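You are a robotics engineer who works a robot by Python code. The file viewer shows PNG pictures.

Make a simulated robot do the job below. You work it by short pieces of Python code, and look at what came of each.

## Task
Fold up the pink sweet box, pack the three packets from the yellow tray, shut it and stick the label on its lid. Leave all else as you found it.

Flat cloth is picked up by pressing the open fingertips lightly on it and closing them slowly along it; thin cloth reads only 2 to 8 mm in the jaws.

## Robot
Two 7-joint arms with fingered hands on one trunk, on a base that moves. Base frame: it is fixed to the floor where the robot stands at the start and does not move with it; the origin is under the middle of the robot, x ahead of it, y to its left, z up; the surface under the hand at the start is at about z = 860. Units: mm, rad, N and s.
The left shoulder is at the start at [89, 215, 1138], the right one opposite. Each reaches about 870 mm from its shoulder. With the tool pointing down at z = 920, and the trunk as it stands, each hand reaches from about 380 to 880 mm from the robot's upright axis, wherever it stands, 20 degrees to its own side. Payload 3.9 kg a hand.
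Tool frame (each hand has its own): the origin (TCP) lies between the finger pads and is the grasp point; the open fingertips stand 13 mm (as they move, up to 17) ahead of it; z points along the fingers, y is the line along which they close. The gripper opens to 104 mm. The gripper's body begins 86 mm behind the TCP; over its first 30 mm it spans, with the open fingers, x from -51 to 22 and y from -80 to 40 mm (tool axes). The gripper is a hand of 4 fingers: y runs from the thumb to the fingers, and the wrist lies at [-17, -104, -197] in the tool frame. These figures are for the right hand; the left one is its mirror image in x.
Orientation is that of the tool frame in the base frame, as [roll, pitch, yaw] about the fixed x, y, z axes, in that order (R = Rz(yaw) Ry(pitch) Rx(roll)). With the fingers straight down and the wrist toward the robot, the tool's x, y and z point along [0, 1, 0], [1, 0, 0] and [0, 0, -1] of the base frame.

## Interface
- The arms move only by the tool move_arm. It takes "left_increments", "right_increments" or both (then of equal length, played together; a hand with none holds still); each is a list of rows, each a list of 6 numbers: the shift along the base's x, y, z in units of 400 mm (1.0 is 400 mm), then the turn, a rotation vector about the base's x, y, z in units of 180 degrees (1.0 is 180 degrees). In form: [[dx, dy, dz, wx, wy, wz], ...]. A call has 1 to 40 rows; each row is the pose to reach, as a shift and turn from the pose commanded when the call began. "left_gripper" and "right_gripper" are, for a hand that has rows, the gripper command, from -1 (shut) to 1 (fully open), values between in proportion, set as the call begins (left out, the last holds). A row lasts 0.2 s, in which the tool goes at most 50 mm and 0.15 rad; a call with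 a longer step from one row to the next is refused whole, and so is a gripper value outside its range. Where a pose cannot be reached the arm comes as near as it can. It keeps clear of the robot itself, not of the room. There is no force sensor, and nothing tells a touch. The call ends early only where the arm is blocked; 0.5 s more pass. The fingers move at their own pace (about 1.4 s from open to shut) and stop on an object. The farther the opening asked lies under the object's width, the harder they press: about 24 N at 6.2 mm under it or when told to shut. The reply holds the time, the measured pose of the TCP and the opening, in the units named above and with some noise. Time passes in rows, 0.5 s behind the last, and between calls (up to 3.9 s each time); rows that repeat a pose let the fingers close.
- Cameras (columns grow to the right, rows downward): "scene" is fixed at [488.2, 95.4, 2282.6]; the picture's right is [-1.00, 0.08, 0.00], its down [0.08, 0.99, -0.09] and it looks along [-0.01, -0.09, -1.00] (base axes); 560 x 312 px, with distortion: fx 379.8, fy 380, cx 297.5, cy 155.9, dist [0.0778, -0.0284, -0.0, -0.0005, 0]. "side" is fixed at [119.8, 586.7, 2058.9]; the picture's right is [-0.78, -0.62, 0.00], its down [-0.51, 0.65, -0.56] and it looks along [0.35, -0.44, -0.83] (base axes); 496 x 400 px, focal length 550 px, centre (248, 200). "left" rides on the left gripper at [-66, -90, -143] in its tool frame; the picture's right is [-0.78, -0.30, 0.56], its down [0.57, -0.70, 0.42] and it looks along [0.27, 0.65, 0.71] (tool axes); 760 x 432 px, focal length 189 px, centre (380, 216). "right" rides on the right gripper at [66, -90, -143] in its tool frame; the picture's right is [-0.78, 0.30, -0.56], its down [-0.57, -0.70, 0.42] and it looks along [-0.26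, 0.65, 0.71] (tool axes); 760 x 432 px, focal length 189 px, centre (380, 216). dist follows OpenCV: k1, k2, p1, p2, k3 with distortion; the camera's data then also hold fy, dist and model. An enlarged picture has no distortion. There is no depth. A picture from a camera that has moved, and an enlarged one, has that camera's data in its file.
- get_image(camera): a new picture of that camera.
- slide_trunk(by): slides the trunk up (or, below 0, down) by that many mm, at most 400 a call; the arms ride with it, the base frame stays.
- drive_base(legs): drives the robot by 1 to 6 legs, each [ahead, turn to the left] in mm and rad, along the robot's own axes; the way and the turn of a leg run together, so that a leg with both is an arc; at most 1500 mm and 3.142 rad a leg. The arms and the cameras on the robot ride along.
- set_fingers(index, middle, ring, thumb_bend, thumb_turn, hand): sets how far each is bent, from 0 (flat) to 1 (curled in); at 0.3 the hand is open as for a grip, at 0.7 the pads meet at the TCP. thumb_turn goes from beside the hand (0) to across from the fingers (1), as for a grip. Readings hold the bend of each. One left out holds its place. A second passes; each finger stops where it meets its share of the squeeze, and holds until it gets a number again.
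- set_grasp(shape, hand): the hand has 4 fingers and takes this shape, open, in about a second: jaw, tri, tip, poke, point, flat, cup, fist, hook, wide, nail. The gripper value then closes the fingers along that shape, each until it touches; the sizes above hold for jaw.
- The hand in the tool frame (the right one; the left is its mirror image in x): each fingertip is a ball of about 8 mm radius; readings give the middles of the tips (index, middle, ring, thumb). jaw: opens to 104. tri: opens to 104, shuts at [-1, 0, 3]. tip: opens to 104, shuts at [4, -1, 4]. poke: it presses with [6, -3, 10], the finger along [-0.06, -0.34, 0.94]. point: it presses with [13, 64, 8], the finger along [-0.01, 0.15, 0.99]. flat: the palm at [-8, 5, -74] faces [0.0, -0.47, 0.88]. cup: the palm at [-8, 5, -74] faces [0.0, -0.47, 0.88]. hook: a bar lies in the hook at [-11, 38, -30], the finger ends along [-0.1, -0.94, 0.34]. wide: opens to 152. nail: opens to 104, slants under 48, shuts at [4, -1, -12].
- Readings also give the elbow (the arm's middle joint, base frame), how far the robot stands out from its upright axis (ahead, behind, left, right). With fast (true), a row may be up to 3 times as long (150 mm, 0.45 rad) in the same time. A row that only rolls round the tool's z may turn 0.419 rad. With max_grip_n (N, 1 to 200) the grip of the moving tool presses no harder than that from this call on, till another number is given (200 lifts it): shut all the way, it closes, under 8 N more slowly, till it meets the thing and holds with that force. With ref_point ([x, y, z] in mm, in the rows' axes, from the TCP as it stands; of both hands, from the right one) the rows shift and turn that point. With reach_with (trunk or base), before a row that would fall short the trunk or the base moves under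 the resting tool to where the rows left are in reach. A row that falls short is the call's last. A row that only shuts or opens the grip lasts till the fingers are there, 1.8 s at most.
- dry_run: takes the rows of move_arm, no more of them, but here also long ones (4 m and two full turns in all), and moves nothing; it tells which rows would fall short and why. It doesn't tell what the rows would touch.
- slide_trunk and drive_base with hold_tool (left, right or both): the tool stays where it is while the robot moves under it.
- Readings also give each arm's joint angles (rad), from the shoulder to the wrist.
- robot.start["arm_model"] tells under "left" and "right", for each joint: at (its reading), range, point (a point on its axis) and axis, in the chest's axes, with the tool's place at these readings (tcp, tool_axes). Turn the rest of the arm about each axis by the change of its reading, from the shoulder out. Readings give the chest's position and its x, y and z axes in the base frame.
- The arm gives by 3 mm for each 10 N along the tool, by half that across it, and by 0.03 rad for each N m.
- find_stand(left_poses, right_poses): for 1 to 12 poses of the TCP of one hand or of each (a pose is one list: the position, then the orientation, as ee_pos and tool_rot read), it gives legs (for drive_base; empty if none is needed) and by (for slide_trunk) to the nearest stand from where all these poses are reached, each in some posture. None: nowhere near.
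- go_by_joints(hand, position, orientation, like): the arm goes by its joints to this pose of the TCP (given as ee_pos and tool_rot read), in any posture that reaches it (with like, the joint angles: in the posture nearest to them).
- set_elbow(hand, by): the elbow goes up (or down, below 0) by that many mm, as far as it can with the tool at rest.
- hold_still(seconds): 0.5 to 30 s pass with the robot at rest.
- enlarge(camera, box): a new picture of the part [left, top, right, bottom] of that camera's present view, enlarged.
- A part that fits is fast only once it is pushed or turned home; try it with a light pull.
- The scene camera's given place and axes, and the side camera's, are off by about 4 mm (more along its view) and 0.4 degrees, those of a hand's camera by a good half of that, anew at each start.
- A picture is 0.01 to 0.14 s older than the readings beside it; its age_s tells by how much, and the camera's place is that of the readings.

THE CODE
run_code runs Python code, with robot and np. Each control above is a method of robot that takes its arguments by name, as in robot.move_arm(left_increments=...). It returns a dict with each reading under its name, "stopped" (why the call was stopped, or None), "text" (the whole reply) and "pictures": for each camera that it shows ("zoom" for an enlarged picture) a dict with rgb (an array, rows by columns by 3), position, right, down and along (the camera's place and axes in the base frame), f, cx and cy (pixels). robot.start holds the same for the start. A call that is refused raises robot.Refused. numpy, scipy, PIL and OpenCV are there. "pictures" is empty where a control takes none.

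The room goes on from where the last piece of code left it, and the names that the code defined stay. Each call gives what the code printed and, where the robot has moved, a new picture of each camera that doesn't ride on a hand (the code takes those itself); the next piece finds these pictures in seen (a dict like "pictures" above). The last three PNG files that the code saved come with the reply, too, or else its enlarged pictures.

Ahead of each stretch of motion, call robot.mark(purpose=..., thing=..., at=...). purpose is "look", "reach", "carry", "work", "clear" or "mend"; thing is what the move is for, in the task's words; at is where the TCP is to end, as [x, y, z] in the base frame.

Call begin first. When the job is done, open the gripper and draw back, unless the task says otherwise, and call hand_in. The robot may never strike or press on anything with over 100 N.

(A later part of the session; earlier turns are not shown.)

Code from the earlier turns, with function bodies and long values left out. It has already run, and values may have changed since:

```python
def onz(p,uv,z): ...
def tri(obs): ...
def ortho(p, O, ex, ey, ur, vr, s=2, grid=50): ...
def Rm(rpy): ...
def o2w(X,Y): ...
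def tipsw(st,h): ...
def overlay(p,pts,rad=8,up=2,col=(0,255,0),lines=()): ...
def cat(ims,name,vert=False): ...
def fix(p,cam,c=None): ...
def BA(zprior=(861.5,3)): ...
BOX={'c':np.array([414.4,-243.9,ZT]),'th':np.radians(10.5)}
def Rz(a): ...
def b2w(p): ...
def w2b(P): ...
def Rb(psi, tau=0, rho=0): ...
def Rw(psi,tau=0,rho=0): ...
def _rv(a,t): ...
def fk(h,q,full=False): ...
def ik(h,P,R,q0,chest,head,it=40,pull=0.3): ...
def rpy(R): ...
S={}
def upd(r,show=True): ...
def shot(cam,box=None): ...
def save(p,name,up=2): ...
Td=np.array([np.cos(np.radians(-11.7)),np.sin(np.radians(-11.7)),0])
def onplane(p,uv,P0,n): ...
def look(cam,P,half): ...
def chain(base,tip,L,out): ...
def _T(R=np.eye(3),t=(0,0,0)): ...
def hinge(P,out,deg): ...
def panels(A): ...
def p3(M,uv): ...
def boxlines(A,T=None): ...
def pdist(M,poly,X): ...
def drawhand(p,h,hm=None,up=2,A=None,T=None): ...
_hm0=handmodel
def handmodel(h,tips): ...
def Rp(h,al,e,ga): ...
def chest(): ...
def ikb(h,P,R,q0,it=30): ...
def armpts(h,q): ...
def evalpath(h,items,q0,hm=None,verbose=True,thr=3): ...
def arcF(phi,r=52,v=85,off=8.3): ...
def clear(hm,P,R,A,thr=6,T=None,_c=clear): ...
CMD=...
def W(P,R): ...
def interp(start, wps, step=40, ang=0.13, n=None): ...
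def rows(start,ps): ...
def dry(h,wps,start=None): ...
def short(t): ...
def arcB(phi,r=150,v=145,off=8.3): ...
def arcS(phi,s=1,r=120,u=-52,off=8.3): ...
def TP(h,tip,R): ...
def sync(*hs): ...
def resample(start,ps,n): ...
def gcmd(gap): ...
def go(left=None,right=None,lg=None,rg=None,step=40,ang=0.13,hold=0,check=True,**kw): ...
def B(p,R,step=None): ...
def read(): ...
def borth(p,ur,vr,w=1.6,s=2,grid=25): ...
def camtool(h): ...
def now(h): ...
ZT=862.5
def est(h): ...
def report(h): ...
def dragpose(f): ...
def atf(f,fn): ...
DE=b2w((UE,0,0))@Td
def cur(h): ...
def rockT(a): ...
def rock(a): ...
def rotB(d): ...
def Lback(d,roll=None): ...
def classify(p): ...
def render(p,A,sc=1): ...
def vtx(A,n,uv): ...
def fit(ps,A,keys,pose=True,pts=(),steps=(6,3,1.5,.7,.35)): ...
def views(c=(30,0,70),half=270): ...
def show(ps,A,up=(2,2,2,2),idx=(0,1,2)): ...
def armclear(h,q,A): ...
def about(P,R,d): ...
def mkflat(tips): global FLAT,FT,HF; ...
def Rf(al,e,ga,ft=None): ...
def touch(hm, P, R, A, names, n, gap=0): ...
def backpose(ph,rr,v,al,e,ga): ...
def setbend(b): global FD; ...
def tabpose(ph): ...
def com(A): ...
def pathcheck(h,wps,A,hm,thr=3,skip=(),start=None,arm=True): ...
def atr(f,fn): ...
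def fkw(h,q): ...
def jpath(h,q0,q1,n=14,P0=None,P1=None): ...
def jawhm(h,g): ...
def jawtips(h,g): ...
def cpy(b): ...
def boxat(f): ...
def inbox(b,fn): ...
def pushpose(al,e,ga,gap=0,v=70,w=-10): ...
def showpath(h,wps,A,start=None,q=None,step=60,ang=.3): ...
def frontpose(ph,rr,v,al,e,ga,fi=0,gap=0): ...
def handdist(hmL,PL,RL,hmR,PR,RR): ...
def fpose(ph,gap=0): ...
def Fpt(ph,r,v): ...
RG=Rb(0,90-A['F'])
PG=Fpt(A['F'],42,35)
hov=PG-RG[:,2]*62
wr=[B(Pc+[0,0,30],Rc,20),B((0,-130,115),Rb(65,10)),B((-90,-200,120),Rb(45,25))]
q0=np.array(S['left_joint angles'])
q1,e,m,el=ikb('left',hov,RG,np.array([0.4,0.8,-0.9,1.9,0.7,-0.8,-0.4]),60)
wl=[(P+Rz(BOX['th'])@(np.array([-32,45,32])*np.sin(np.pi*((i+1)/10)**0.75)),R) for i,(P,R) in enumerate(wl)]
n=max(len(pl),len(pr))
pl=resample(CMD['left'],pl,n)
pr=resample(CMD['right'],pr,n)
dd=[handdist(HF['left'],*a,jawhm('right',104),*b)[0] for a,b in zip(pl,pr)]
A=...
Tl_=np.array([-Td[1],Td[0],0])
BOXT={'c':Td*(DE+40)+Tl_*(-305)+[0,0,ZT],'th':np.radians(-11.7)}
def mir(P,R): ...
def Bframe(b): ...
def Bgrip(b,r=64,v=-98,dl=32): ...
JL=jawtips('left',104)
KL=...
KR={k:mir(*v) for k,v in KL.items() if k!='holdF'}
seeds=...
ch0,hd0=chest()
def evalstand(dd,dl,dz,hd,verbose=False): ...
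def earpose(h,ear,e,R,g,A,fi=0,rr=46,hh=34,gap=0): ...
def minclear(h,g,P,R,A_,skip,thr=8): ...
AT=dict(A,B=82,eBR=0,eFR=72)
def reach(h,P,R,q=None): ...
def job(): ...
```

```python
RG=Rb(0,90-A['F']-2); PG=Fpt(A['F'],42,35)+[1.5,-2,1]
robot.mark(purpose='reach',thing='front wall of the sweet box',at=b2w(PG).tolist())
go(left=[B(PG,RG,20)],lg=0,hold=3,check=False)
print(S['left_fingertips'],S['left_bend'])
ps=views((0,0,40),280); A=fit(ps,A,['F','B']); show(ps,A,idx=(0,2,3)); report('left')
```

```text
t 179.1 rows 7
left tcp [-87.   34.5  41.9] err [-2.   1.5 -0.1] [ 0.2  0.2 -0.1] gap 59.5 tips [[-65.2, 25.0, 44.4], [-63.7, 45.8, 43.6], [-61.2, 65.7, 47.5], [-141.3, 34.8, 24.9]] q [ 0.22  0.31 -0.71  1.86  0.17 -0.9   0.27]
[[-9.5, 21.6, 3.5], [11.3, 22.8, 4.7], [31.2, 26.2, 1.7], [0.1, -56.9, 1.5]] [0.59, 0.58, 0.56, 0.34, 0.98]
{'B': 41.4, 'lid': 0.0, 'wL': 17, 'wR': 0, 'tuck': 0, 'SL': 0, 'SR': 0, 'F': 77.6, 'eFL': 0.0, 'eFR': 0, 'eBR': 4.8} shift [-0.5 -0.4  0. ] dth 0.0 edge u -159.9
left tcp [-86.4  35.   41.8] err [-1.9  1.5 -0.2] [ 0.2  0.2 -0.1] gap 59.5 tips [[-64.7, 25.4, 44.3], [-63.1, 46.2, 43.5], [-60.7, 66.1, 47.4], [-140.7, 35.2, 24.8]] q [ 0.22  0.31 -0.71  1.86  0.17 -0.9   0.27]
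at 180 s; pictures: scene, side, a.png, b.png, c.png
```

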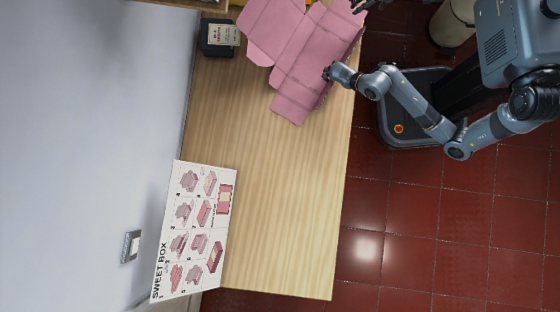

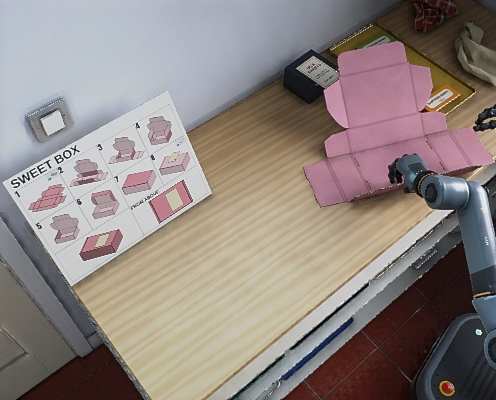

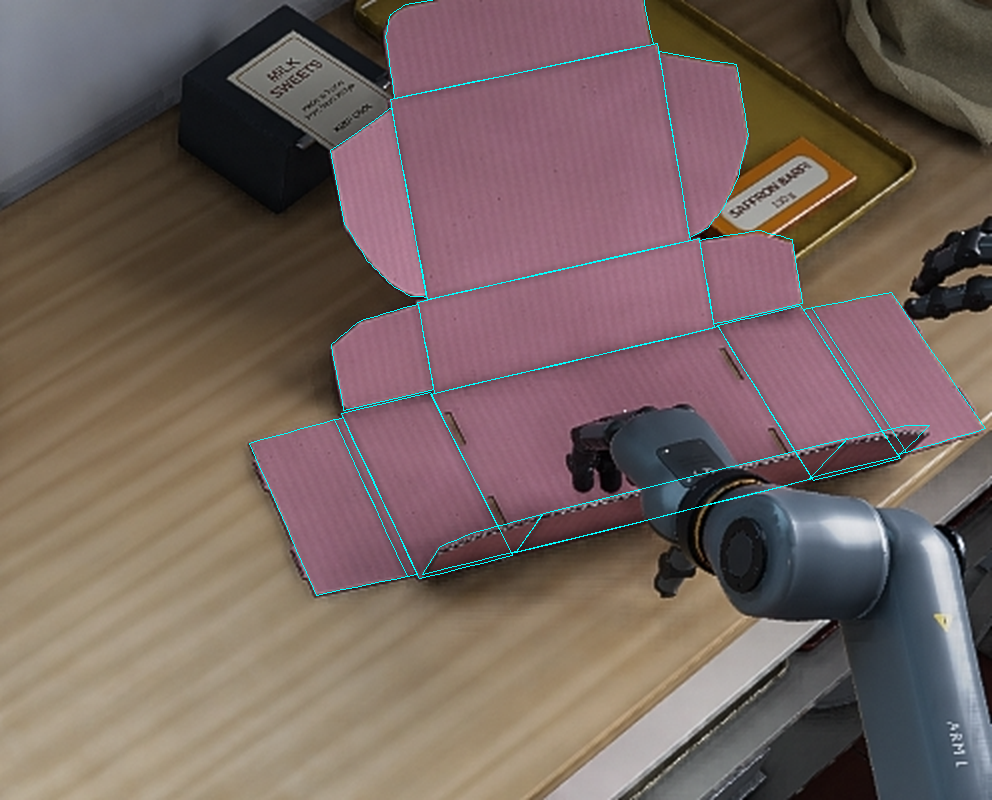

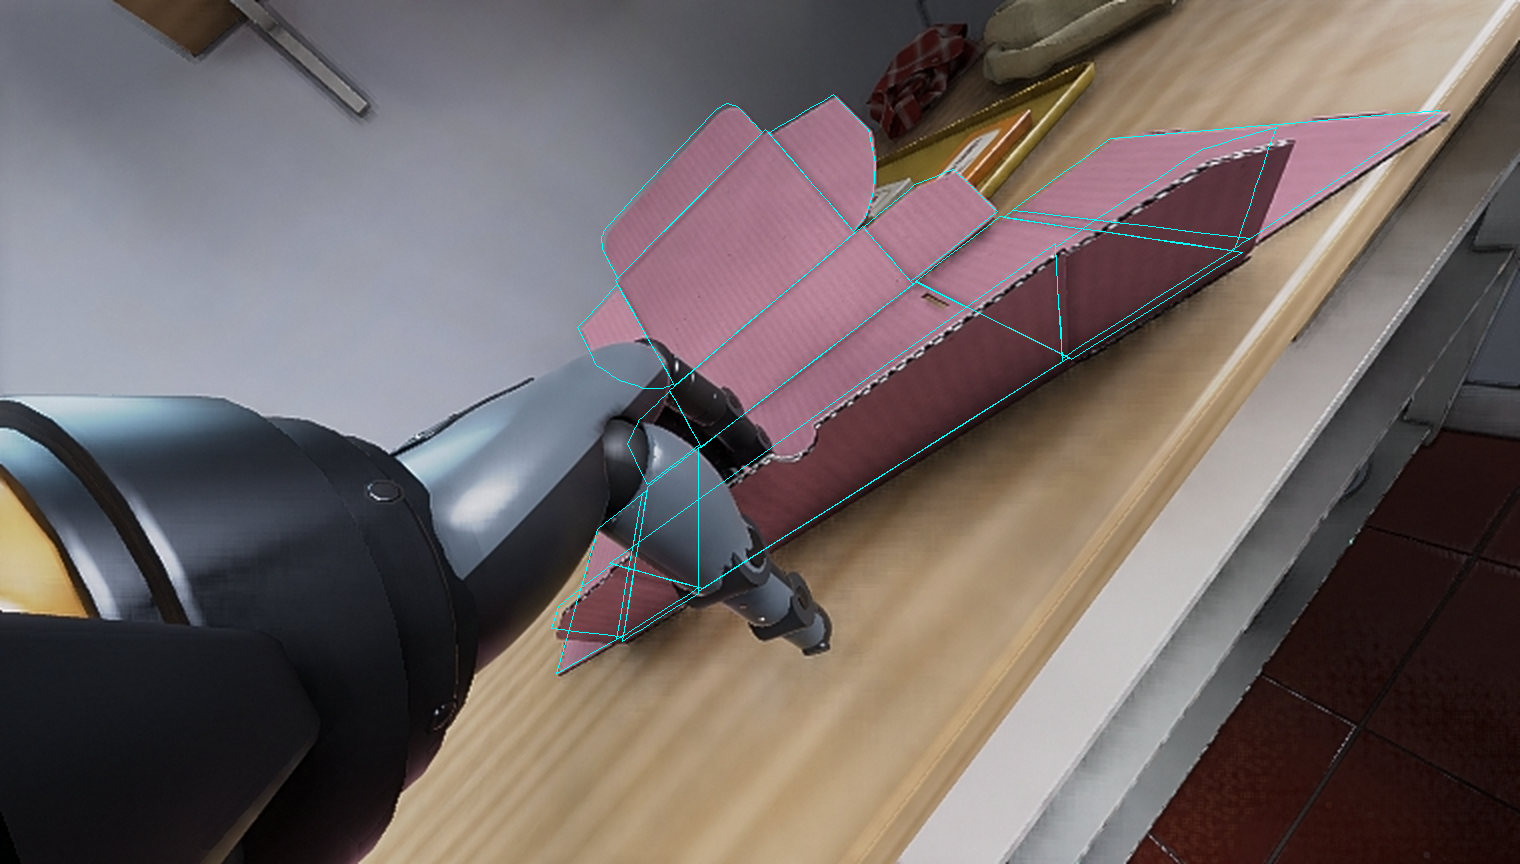

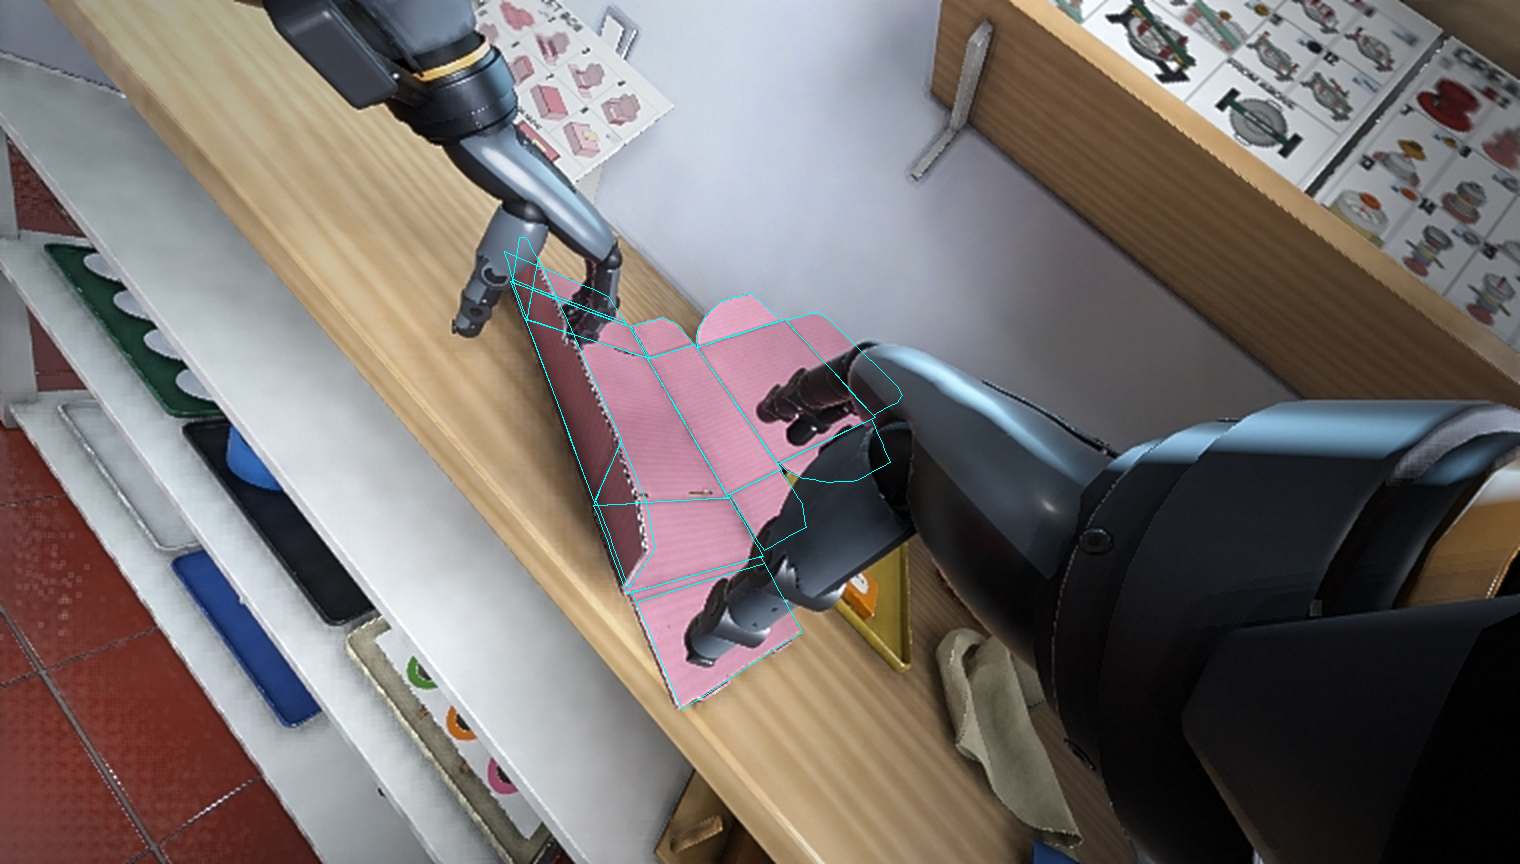

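```python
r=robot.move_arm(left_increments=[[0,0,0,0,0,0]],left_gripper=-1); upd(r,False); print(r['text'][:900]); print(S['left_fingertips'],S['left_bend'])
```

```text
t: 181.1
left_ee_pos: [318.5, -322.2, 904.2]
left_tool_rot: [2.865, -0.001, 0.956]
left_finger_gap: 0.5
left_shape: jaw
left_bend: [0.74, 0.74, 0.72, 0.6, 1.0]
left_fingertips: [[-7.2, -8.1, 0.5], [11.1, -6.7, 0.5], [29.0, 1.5, 1.1], [0.4, -22.0, 1.4]]
left_joint angles: [0.225, 0.312, -0.71, 1.861, 0.168, -0.902, 0.274]
left_elbow: [-77.7, -21.9, 1002.3]
right_ee_pos: [182.3, -519.6, 983.2]
right_tool_rot: [2.708, -0.002, 1.769]
right_finger_gap: 101.4
right_shape: jaw
right_bend: [0.3, 0.3, 0.3, 0.29, 0.98]
right_fingertips: [[12.3, 59.4, 2.4], [-10.9, 59.8, 4.0], [-34.6, 59.2, 0.5], [0.2, -59.7, 0.8]]
right_joint angles: [-0.553, 1.22, -0.368, 2.496, -0.44, -0.649, 1.347]
right_elbow: [-244.3, -795.6, 1175.2]
left joints allow a turn about the tool's z of: [3.84, -0.698]
trunk travel left (down, up): [-723.0, 217.0]
robot x, y, heading: [-236.2, -309.5, 0.01]
stands out: [599.0, 240.0
[[-7.2, -8.1, 0.5], [11.1, -6.7, 0.5], [29.0, 1.5, 1.1], [0.4, -22.0, 1.4]] [0.74, 0.74, 0.72, 0.6, 1.0]
at 181 s; pictures: scene, side
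```

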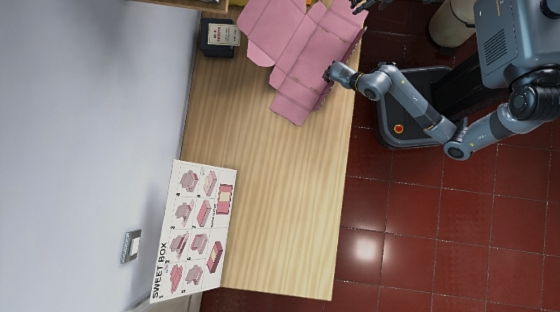

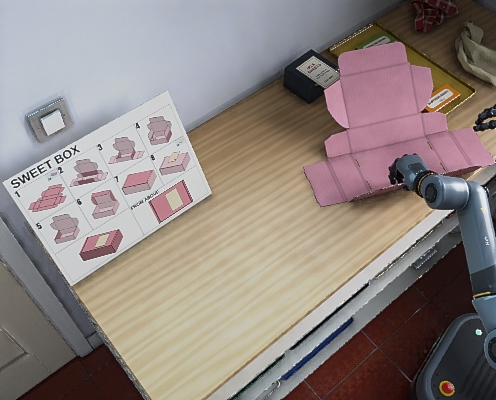

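```python
A['F']=68
ps=views((0,0,40),280); A=fit(ps,A,['B']); show(ps,A,idx=(0,2,3)); report('left')
p=look('right',b2w((-90,35,50)),110); overlay(p,[],up=2,lines=boxlines(A)).save('a.png')
```

```text
{'B': 41.4, 'lid': 0.0, 'wL': 17, 'wR': 0, 'tuck': 0, 'SL': 0, 'SR': 0, 'F': 68, 'eFL': 0.0, 'eFR': 0, 'eBR': 4.8} shift [-9.   0.9  0. ] dth 0.0 edge u -152.0
left tcp [-77.1  34.   41.4] err [-1.6  1.5 -0.6] [0.1 0.2 0.1] gap 0.5 tips [[-84.7, 26.8, 38.7], [-83.4, 45.1, 39.1], [-75.4, 63.0, 40.8], [-97.8, 34.4, 34.0]] q [ 0.22  0.31 -0.71  1.86  0.17 -0.9   0.27]
at 181 s; pictures: b.png, c.png, a.png
```

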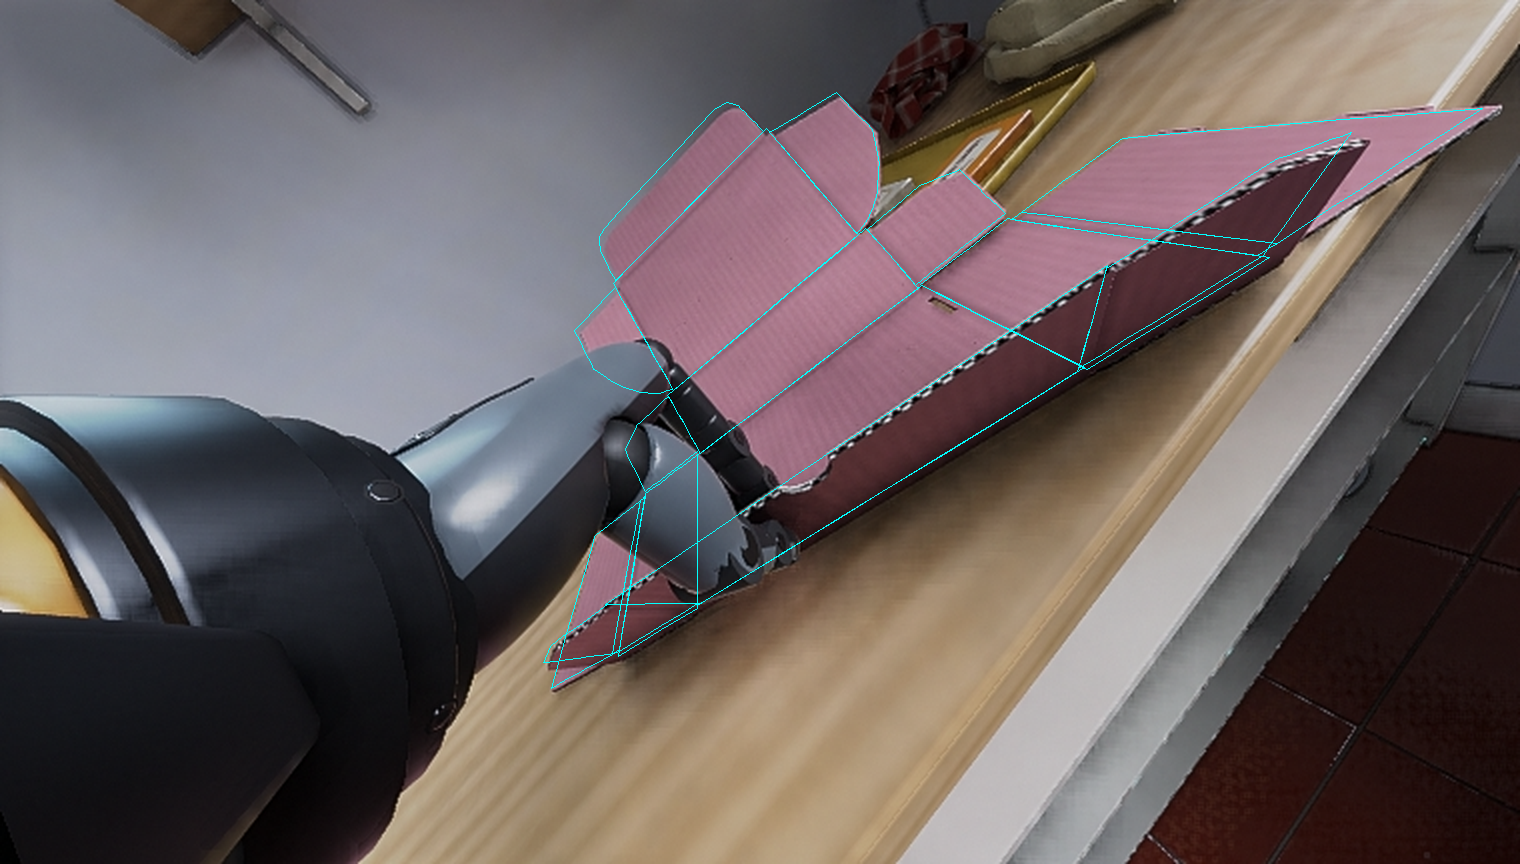

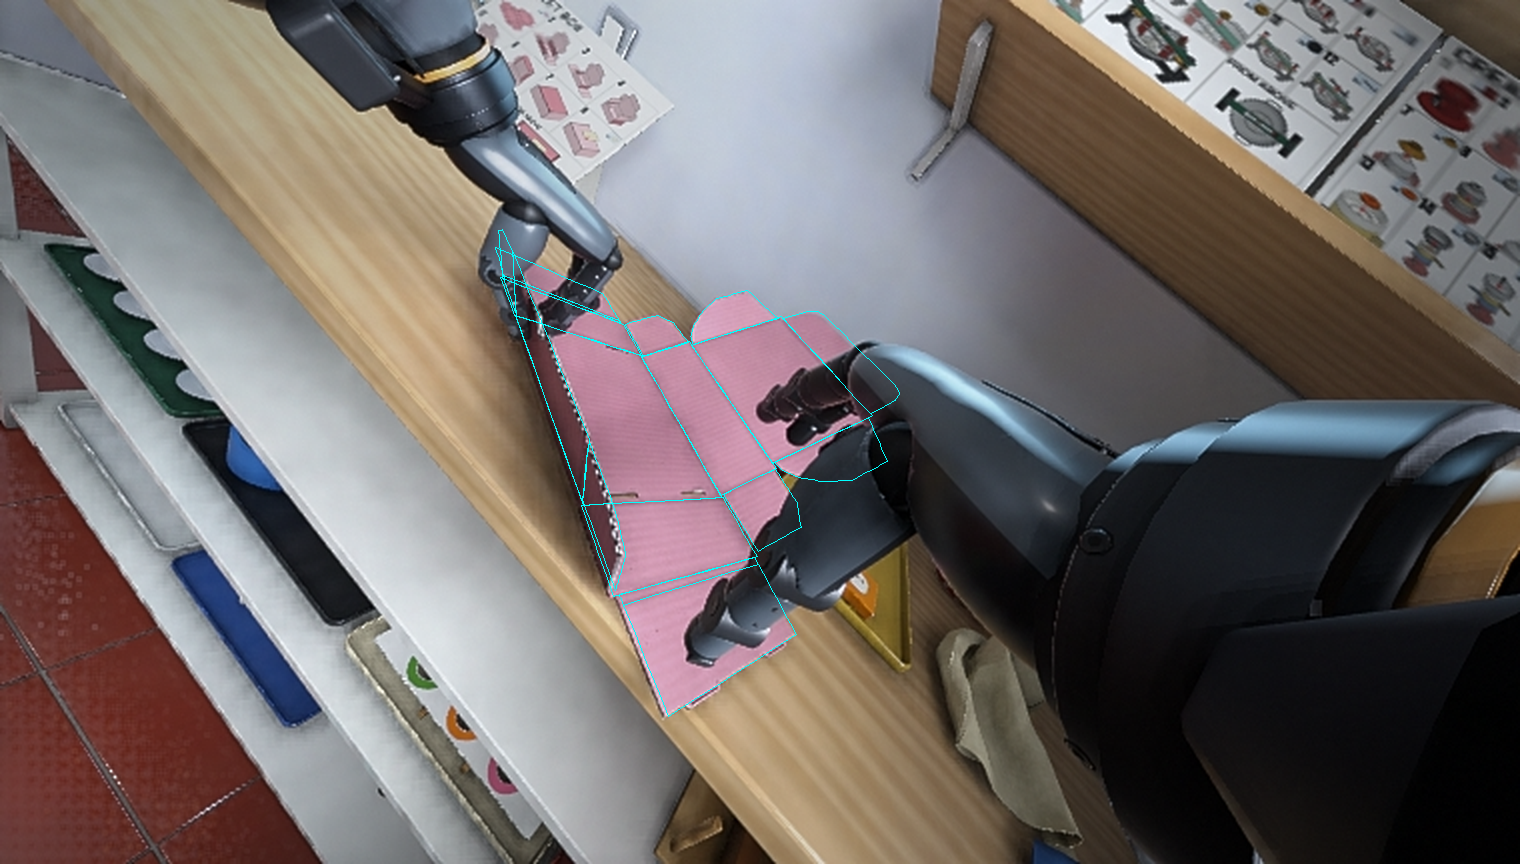

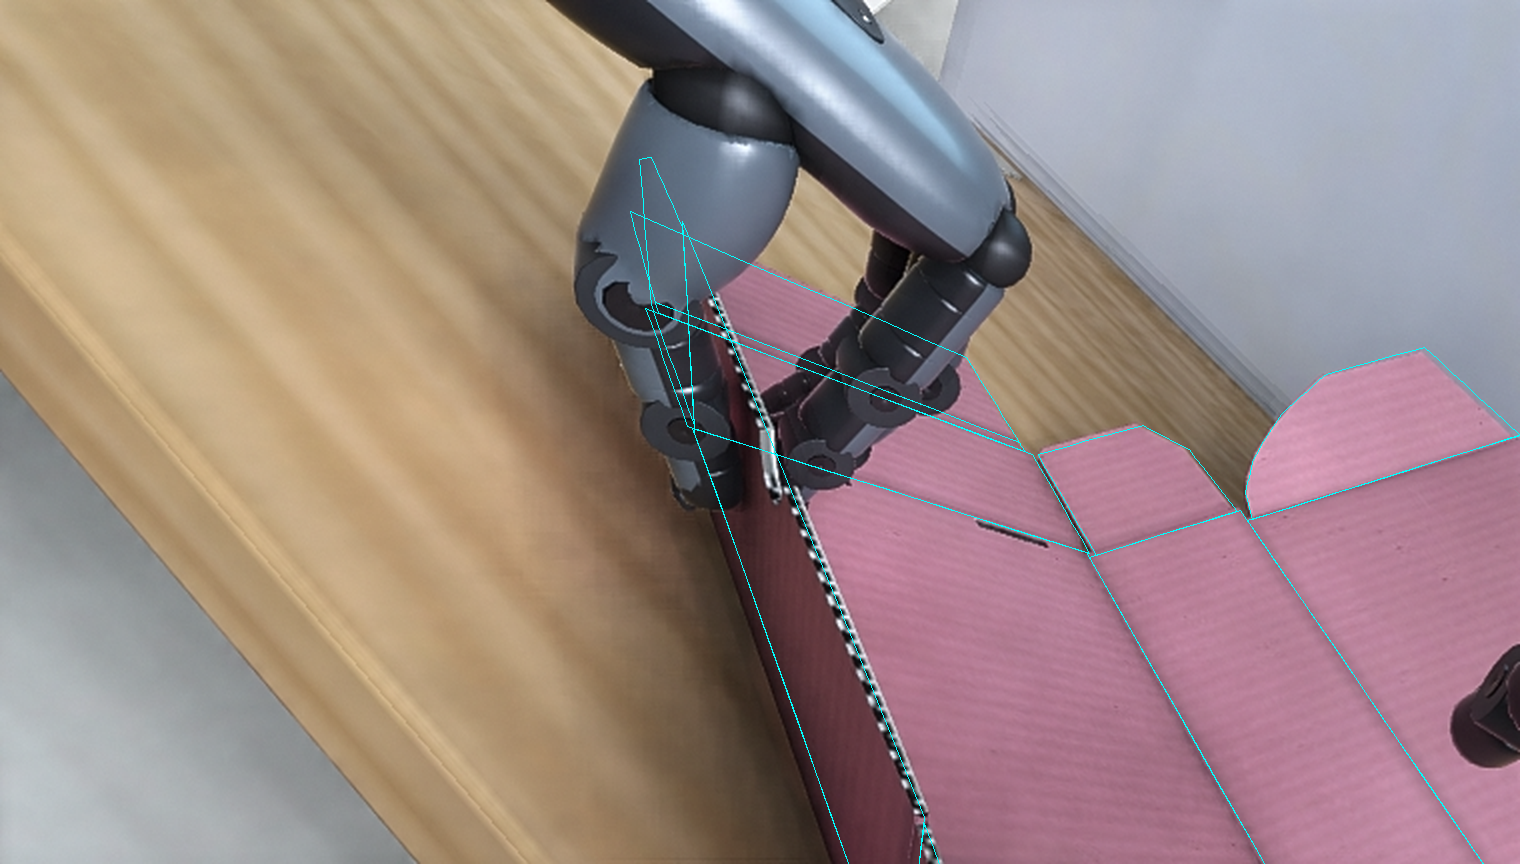

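```python
B0=cpy(BOX); Pl,Rl=cur('left')
def dragwps(h,B0,B1,fs,lag=0.0):
    P,R=inbox(B0,lambda:cur(h)); w0=CMD[h][0]; w1=inbox(B1,lambda:b2w(P)); out=[];bs=[]
    for f in fs:
        g_=max(0,(f-lag)/(1-lag)); th=B0['th']+(B1['th']-B0['th'])*g_; w=w0+(w1-w0)*f
        out.append((w,Rz(th)@R)); bs.append({'c':w-Rz(th)@P,'th':th})
    return out,bs
wl,bs=dragwps('left',B0,BOXT,np.linspace(0,1,9)[1:],0.15)
print([inbox(b,lambda:[round(463-b2w(vv)@Td) for vv in ((94,-182,0),(75,-256,0))]) for b in bs])
wr=[inbox(BOXT,lambda:B((-140,-185,100),Rb(52,36,4)))]
print(short(dry('right',wr)), short(dry('left',wl)))
pr=resample(CMD['right'],interp(CMD['right'],wr),8)
print([inbox(b,lambda:clear(jawhm('right',80),w2b(p[0]),Rz(-BOX['th'])@p[1],A,15)) for b,p in zip(bs,pr)],[handdist(jawhm('left',0),*a,jawhm('right',80),*b)[0] for a,b in zip(wl,pr)])
```

```text
[[32, 79], [36, 80], [37, 77], [38, 74], [39, 71], [41, 69], [44, 67], [47, 66]]
every row is in reach every row is in reach
[{}, {}, {}, {}, {}, {}, {}, {}] [164, 162, 155, 146, 138, 129, 121, 113]
at 181 s; pictures: scene, side
```

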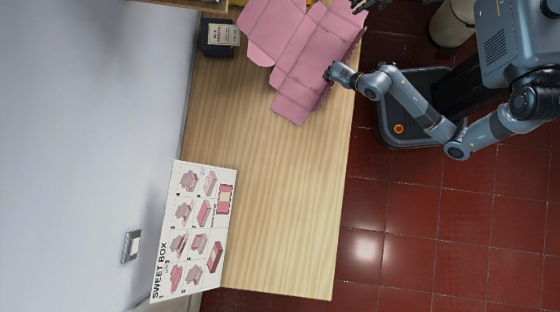

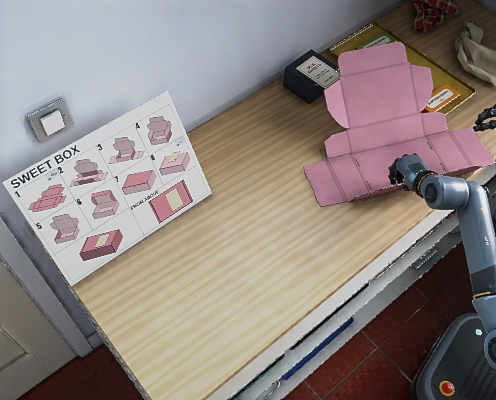

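```python
robot.mark(purpose='mend',thing='sweet box blank (draw it square to the table edge)',at=wl[-1][0].tolist())
go(left=wl,right=wr,rg=0,check=False)
BOX.update(cpy(BOXT))
ps=views((0,0,40),280); A=fit(ps,A,['B','eBR']); show(ps,A,idx=(0,2,3)); report('left'); print(S['left_fingertips'],S['right_fingertips'],np.degrees(BOX['th']))
```

```text
t 184.1 rows 8
left tcp [-190.4  -38.8   41.7] err [-2.4 -0.8 -0.3] [-0.1  0.2  0.1] gap 0.2 tips [[-196.3, -47.8, 40.5], [-200.6, -31.2, 39.3], [-200.5, -11.5, 41.0], [-209.6, -46.8, 34.3]] q [-0.24  0.2  -0.92  2.09 -0.64 -1.06  0.73]
right tcp [-160.3 -263.5  102.2] err [-0.3 -0.4  2.2] [-0.1 -0.1  0.1] gap 18.1 tips [[-164.1, -250.4, 105.5], [-145.4, -250.9, 108.8], [-125.4, -256.7, 110.1], [-164.7, -277.2, 88.3]] q [-1.04  0.87 -0.02  2.31 -0.67  0.43  1.16]
{'B': 39.1, 'lid': 0.0, 'wL': 17, 'wR': 0, 'tuck': 0, 'SL': 0, 'SR': 0, 'F': 68, 'eFL': 0.0, 'eFR': 0, 'eBR': 3.0} shift [-6.4 -8.4  0. ] dth -4.5 edge u -33.6
left tcp [-74.7  35.4  41.7] err [-2.5  0.  -0.3] [-0.   0.2  0.1] gap 0.2 tips [[-83.2, 28.8, 40.5], [-81.9, 45.9, 39.4], [-75.3, 64.4, 41.0], [-95.4, 34.1, 34.3]] q [-0.24  0.2  -0.92  2.09 -0.64 -1.06  0.73]
[[-5.9, -9.0, -1.3], [11.1, -6.7, 0.5], [29.0, 1.5, 1.1], [0.4, -22.0, 1.4]] [[7.1, 11.2, 4.6], [-10.9, 17.2, 3.4], [-31.5, 18.3, 0.8], [-0.1, -19.8, 2.9]] -16.199999999999996
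at 185 s; pictures: scene, side, a.png, b.png, c.png
```

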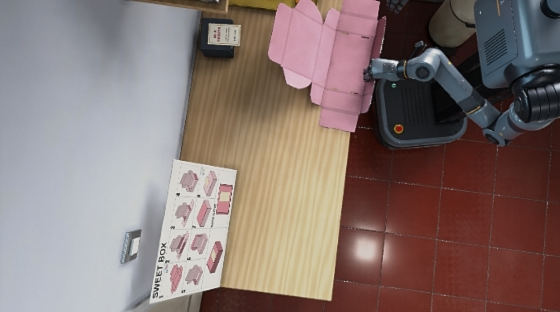

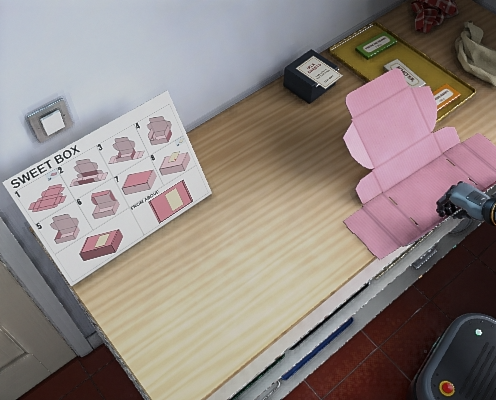

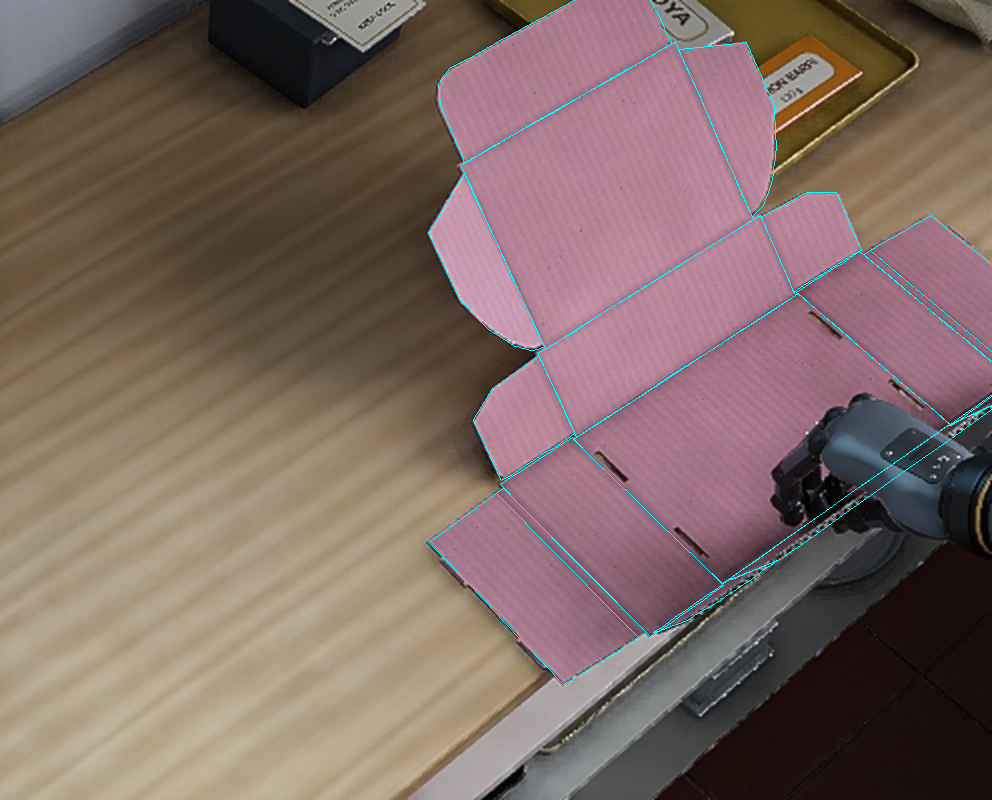

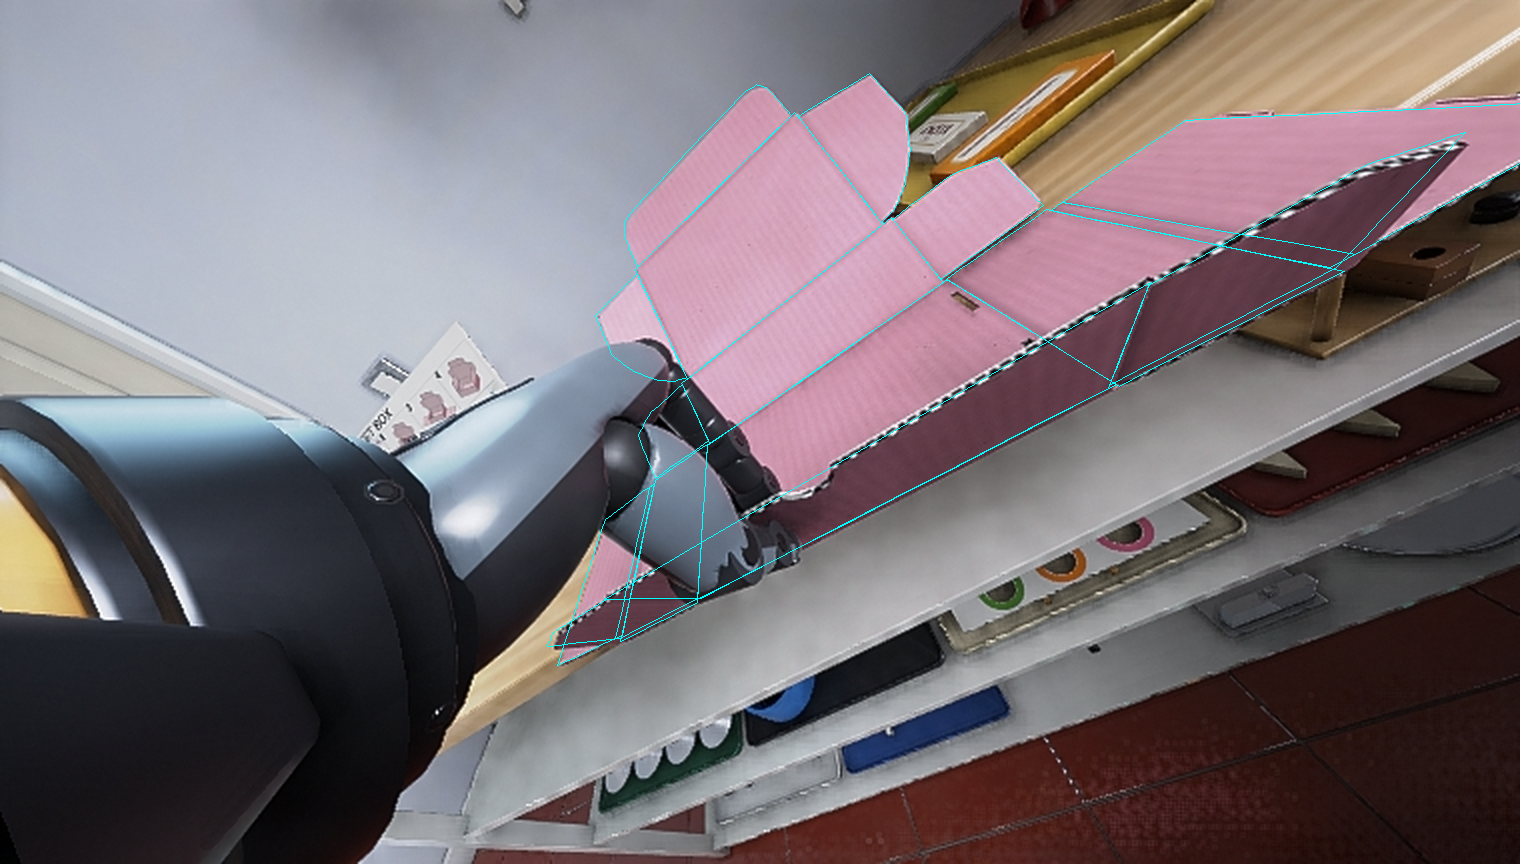

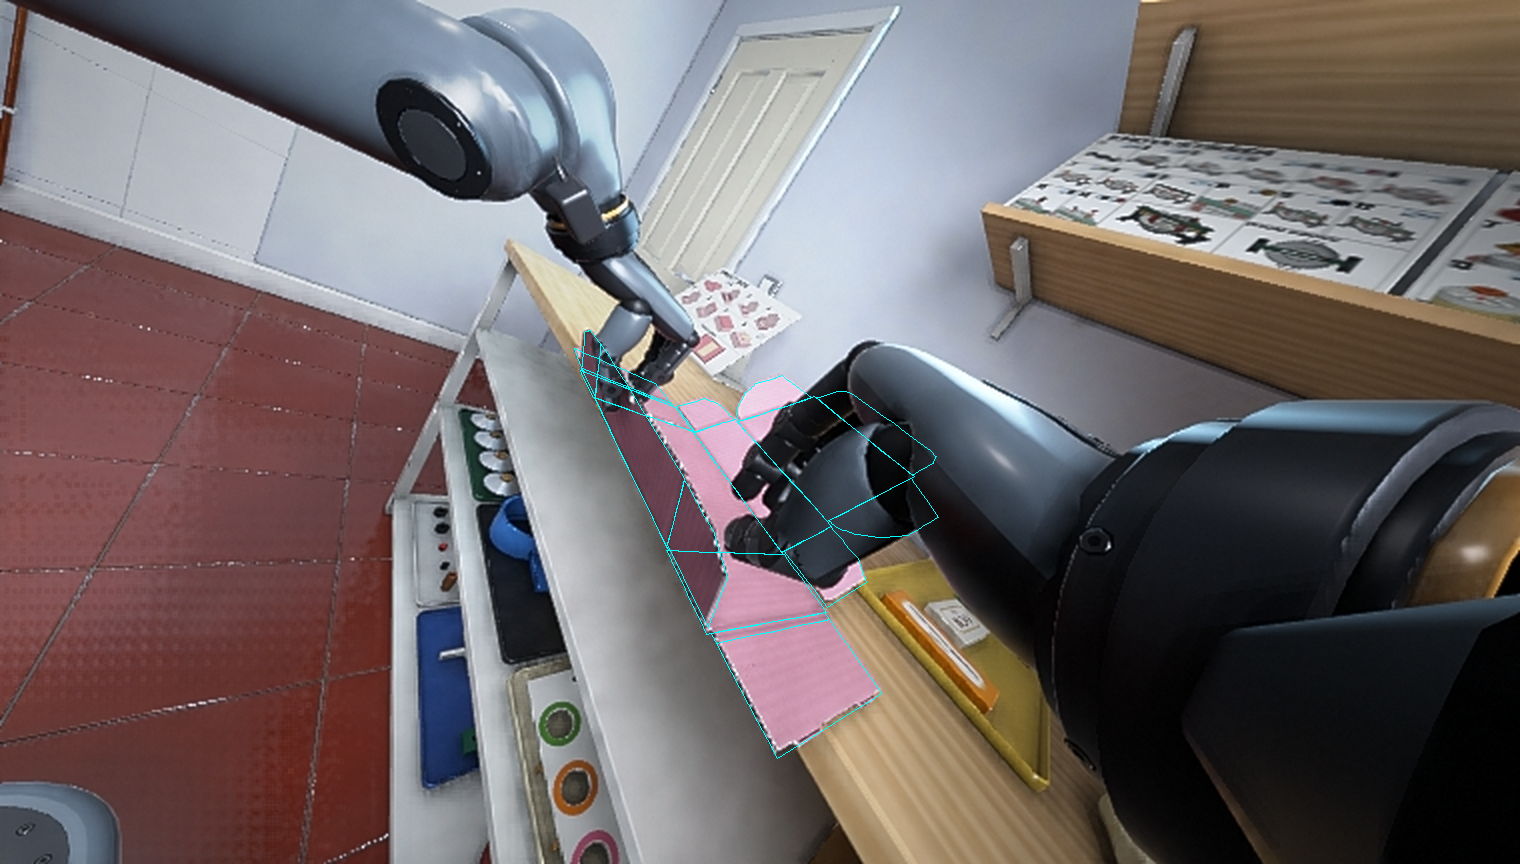

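```python
_hm0_old=_hm0
def handmodel(h,tips,_f=handmodel):
    nm,X,r_=_f(h,tips); r_=r_.copy(); r_[[i for i,n in enumerate(nm) if n=='th1']]=17; return nm,X,r_
hmL=handmodel('left',np.array(S['left_fingertips']))
etab=[(0,62,30,4,2,50),(45,72,32,2,2,50),(90,85,34,0,1,42),(138,95,36,0,0,42)]
def fear(h,e,A,gap=0,g=0,hh=33):
    t=np.array(etab,float); ps_,ta,ro,fi,rr=[np.interp(e,t[:,0],t[:,i]) for i in range(1,6)]
    s=1 if h=='right' else -1; ear='eFR' if h=='right' else 'eFL'; R=Rb(s*ps_,ta,s*ro)
    f0=int(np.floor(fi)); f1=min(2,f0+1); a=earpose(h,ear,e,R,g,A,f0,rr,hh,gap); b=earpose(h,ear,e,R,g,A,f1,rr,hh,gap)
    return a[0]*(1-(fi-f0))+b[0]*(fi-f0),R,a[2]
for e in (0,22,45,68,90,112,135):
    P,R,A_=fear('right',e,A); print(e,P.round(),clear(jawhm('right',0),P,R,A_,5),handdist(hmL,*cur('left'),jawhm('right',0),P,R))
P0,R0,_=fear('right',0,A,12)
wr=[B(P0,R0,30)]+[B(*fear('right',e,A)[:2]) for e in (10,28,46,64,82,100,118,134)]
print(dry('right',wr)); showpath('right',wr,A)
```

```text
0 [-141. -154.   20.] {'ring1-eFR': 0.4, 'ring2-eFR': 0.0} (106, 'cam', 'index1')
22 [-119. -162.   28.] {'ring1-eFR': 3.4, 'ring2-eFR': 0.0} (119, 'cam', 'index1')
45 [ -96. -158.   37.] {'ring2-eFR': 0.0, 'ring3-eFR': 3.0} (126, 'cam', 'index1')
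68 [ -73. -147.   43.] {'ring2-eFR': -0.1, 'ring3-eFR': 1.8} (132, 'cam', 'index1')
90 [ -59. -130.   46.] {'index2-eFR': 0.4, 'index3-eFR': 0.0, 'middle2-eFR': 3.3, 'middle3-eFR': 1.6, 'ring2-eFR': 2.2, 'ring3-eFR': 4.1} (129, 'index1', 'index2')
112 [ -48. -116.   47.] {'index2-eFR': 2.8, 'index3-eFR': 0.0} (117, 'index1', 'index2')
135 [-46. -97.  44.] {'index2-eFR': 4.6, 'index3-eFR': -0.0} (100, 'index1', 'index2')
every row is in reach
right fingertips at the last pose, as now bent (base frame): [[168.0, -444.0, 907.0], [186.0, -444.0, 910.0], [204.0, -451.0, 912.0], [172.0, -460.0, 898.0]]
[-128. -178.   79.] 0 0.16 [-1.    0.82 -0.06  2.26 -0.81  0.46  1.24] 202.0
[-137. -170.   57.] 0 0.19 [-0.96  0.79 -0.11  2.21 -0.89  0.48  1.26] 193.0
[-146. -162.   36.] 0 0.23 [-0.93  0.79 -0.17  2.17 -0.93  0.47  1.26] 185.0
[-155. -154.   14.] 0 0.27 [-0.89  0.8  -0.24  2.13 -0.94  0.44  1.23] 177.0
[-131. -159.   23.] 0 0.34 [-0.81  0.87 -0.21  2.11 -0.9   0.47  1.27] 162.0
[-113. -162.   30.] 0 0.41 [-0.74  0.92 -0.2   2.07 -0.86  0.54  1.28] 146.0
[ -95. -158.   37.] 0 0.49 [-0.64  0.97 -0.21  2.02 -0.84  0.59  1.3 ] 129.0
[ -77. -150.   42.] 0 0.55 [-0.52  1.01 -0.26  1.96 -0.81  0.66  1.3 ] 112.0
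[ -63. -136.   46.] 0 0.62 [-0.38  1.03 -0.32  1.9  -0.8   0.73  1.31] 97.0
[ -53. -124.   47.] 0 0.68 [-0.27  1.03 -0.38  1.83 -0.79  0.79  1.3 ] 88.0
[ -47. -111.   46.] 0 0.74 [-0.17  1.02 -0.44  1.78 -0.79  0.85  1.3 ] 77.0
[-46. -98.  44.] 0 0.78 [-0.1   1.   -0.5   1.73 -0.79  0.89  1.29] 65.0
at 185 s; pictures: scene, side
```

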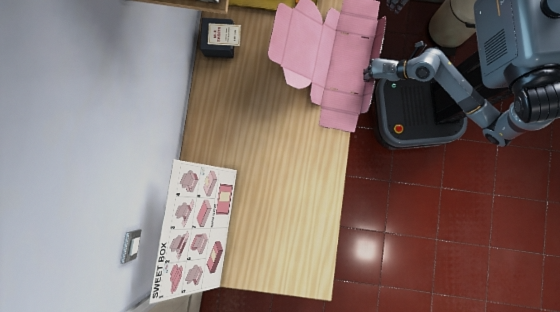

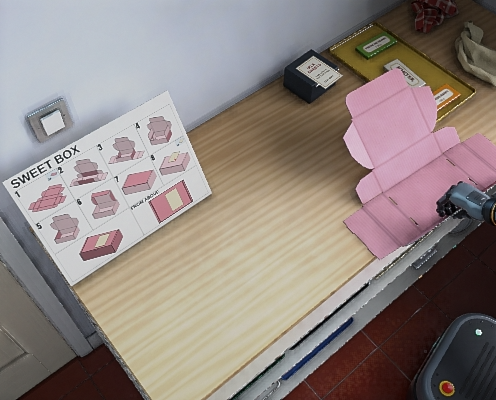

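```python
etab=[(0,64,36,-8,2,52),(45,72,36,-6,2,52),(90,85,36,-2,1,42),(138,95,36,0,0,42)]
P0,R0,_=fear('right',0,A,12)
wr=[B(P0,R0,30)]+[B(*fear('right',e,A)[:2]) for e in (10,25,40,55)]
robot.mark(purpose='work',thing='right front ear of the sweet box',at=wr[-1][0].tolist())
go(right=wr,step=25)
A['eFR']=45
ps=views((0,-40,40),280); A=fit(ps,A,['B','eFR']); show(ps,A,idx=(1,2,3)); report('right'); print(S['left_fingertips'],S['right_fingertips'],np.degrees(BOX['th']))
```

```text
t 186.9 rows 8
right tcp [ -84.2 -152.1   38.1] err [-1.5  1.5  0.9] [-0.3  0.  -0.1] gap 0.1 tips [[-89.1, -145.8, 35.9], [-72.6, -151.0, 37.9], [-54.9, -156.0, 44.0], [-83.5, -154.5, 35.2]] q [-0.61  0.95 -0.26  1.99 -0.73  0.61  1.06]
{'B': 39.1, 'lid': 0.0, 'wL': 17, 'wR': 0, 'tuck': 0, 'SL': 0, 'SR': 0, 'F': 68, 'eFL': 0.0, 'eFR': 11.7, 'eBR': 3.0} shift [ 5.1 23.1  0. ] dth 14.51 edge u -40.6
right tcp [-130.4 -147.2   38.1] err [-1.1  1.8  0.9] [-0.3  0.1 -0.1] gap 0.1 tips [[-133.6, -139.9, 35.9], [-118.9, -149.1, 37.9], [-103.0, -158.3, 44.0], [-130.4, -149.8, 35.2]] q [-0.61  0.95 -0.26  1.99 -0.73  0.61  1.06]
[[-5.9, -9.0, -1.3], [11.2, -9.3, -0.9], [29.0, 1.5, 1.1], [-1.7, -23.3, 3.4]] [[6.6, 2.9, 4.1], [-10.8, 2.6, 3.3], [-29.7, 5.1, -0.4], [-1.0, -3.5, 1.1]] -1.687499999999995
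at 187 s; pictures: scene, side, a.png, b.png, c.png
```

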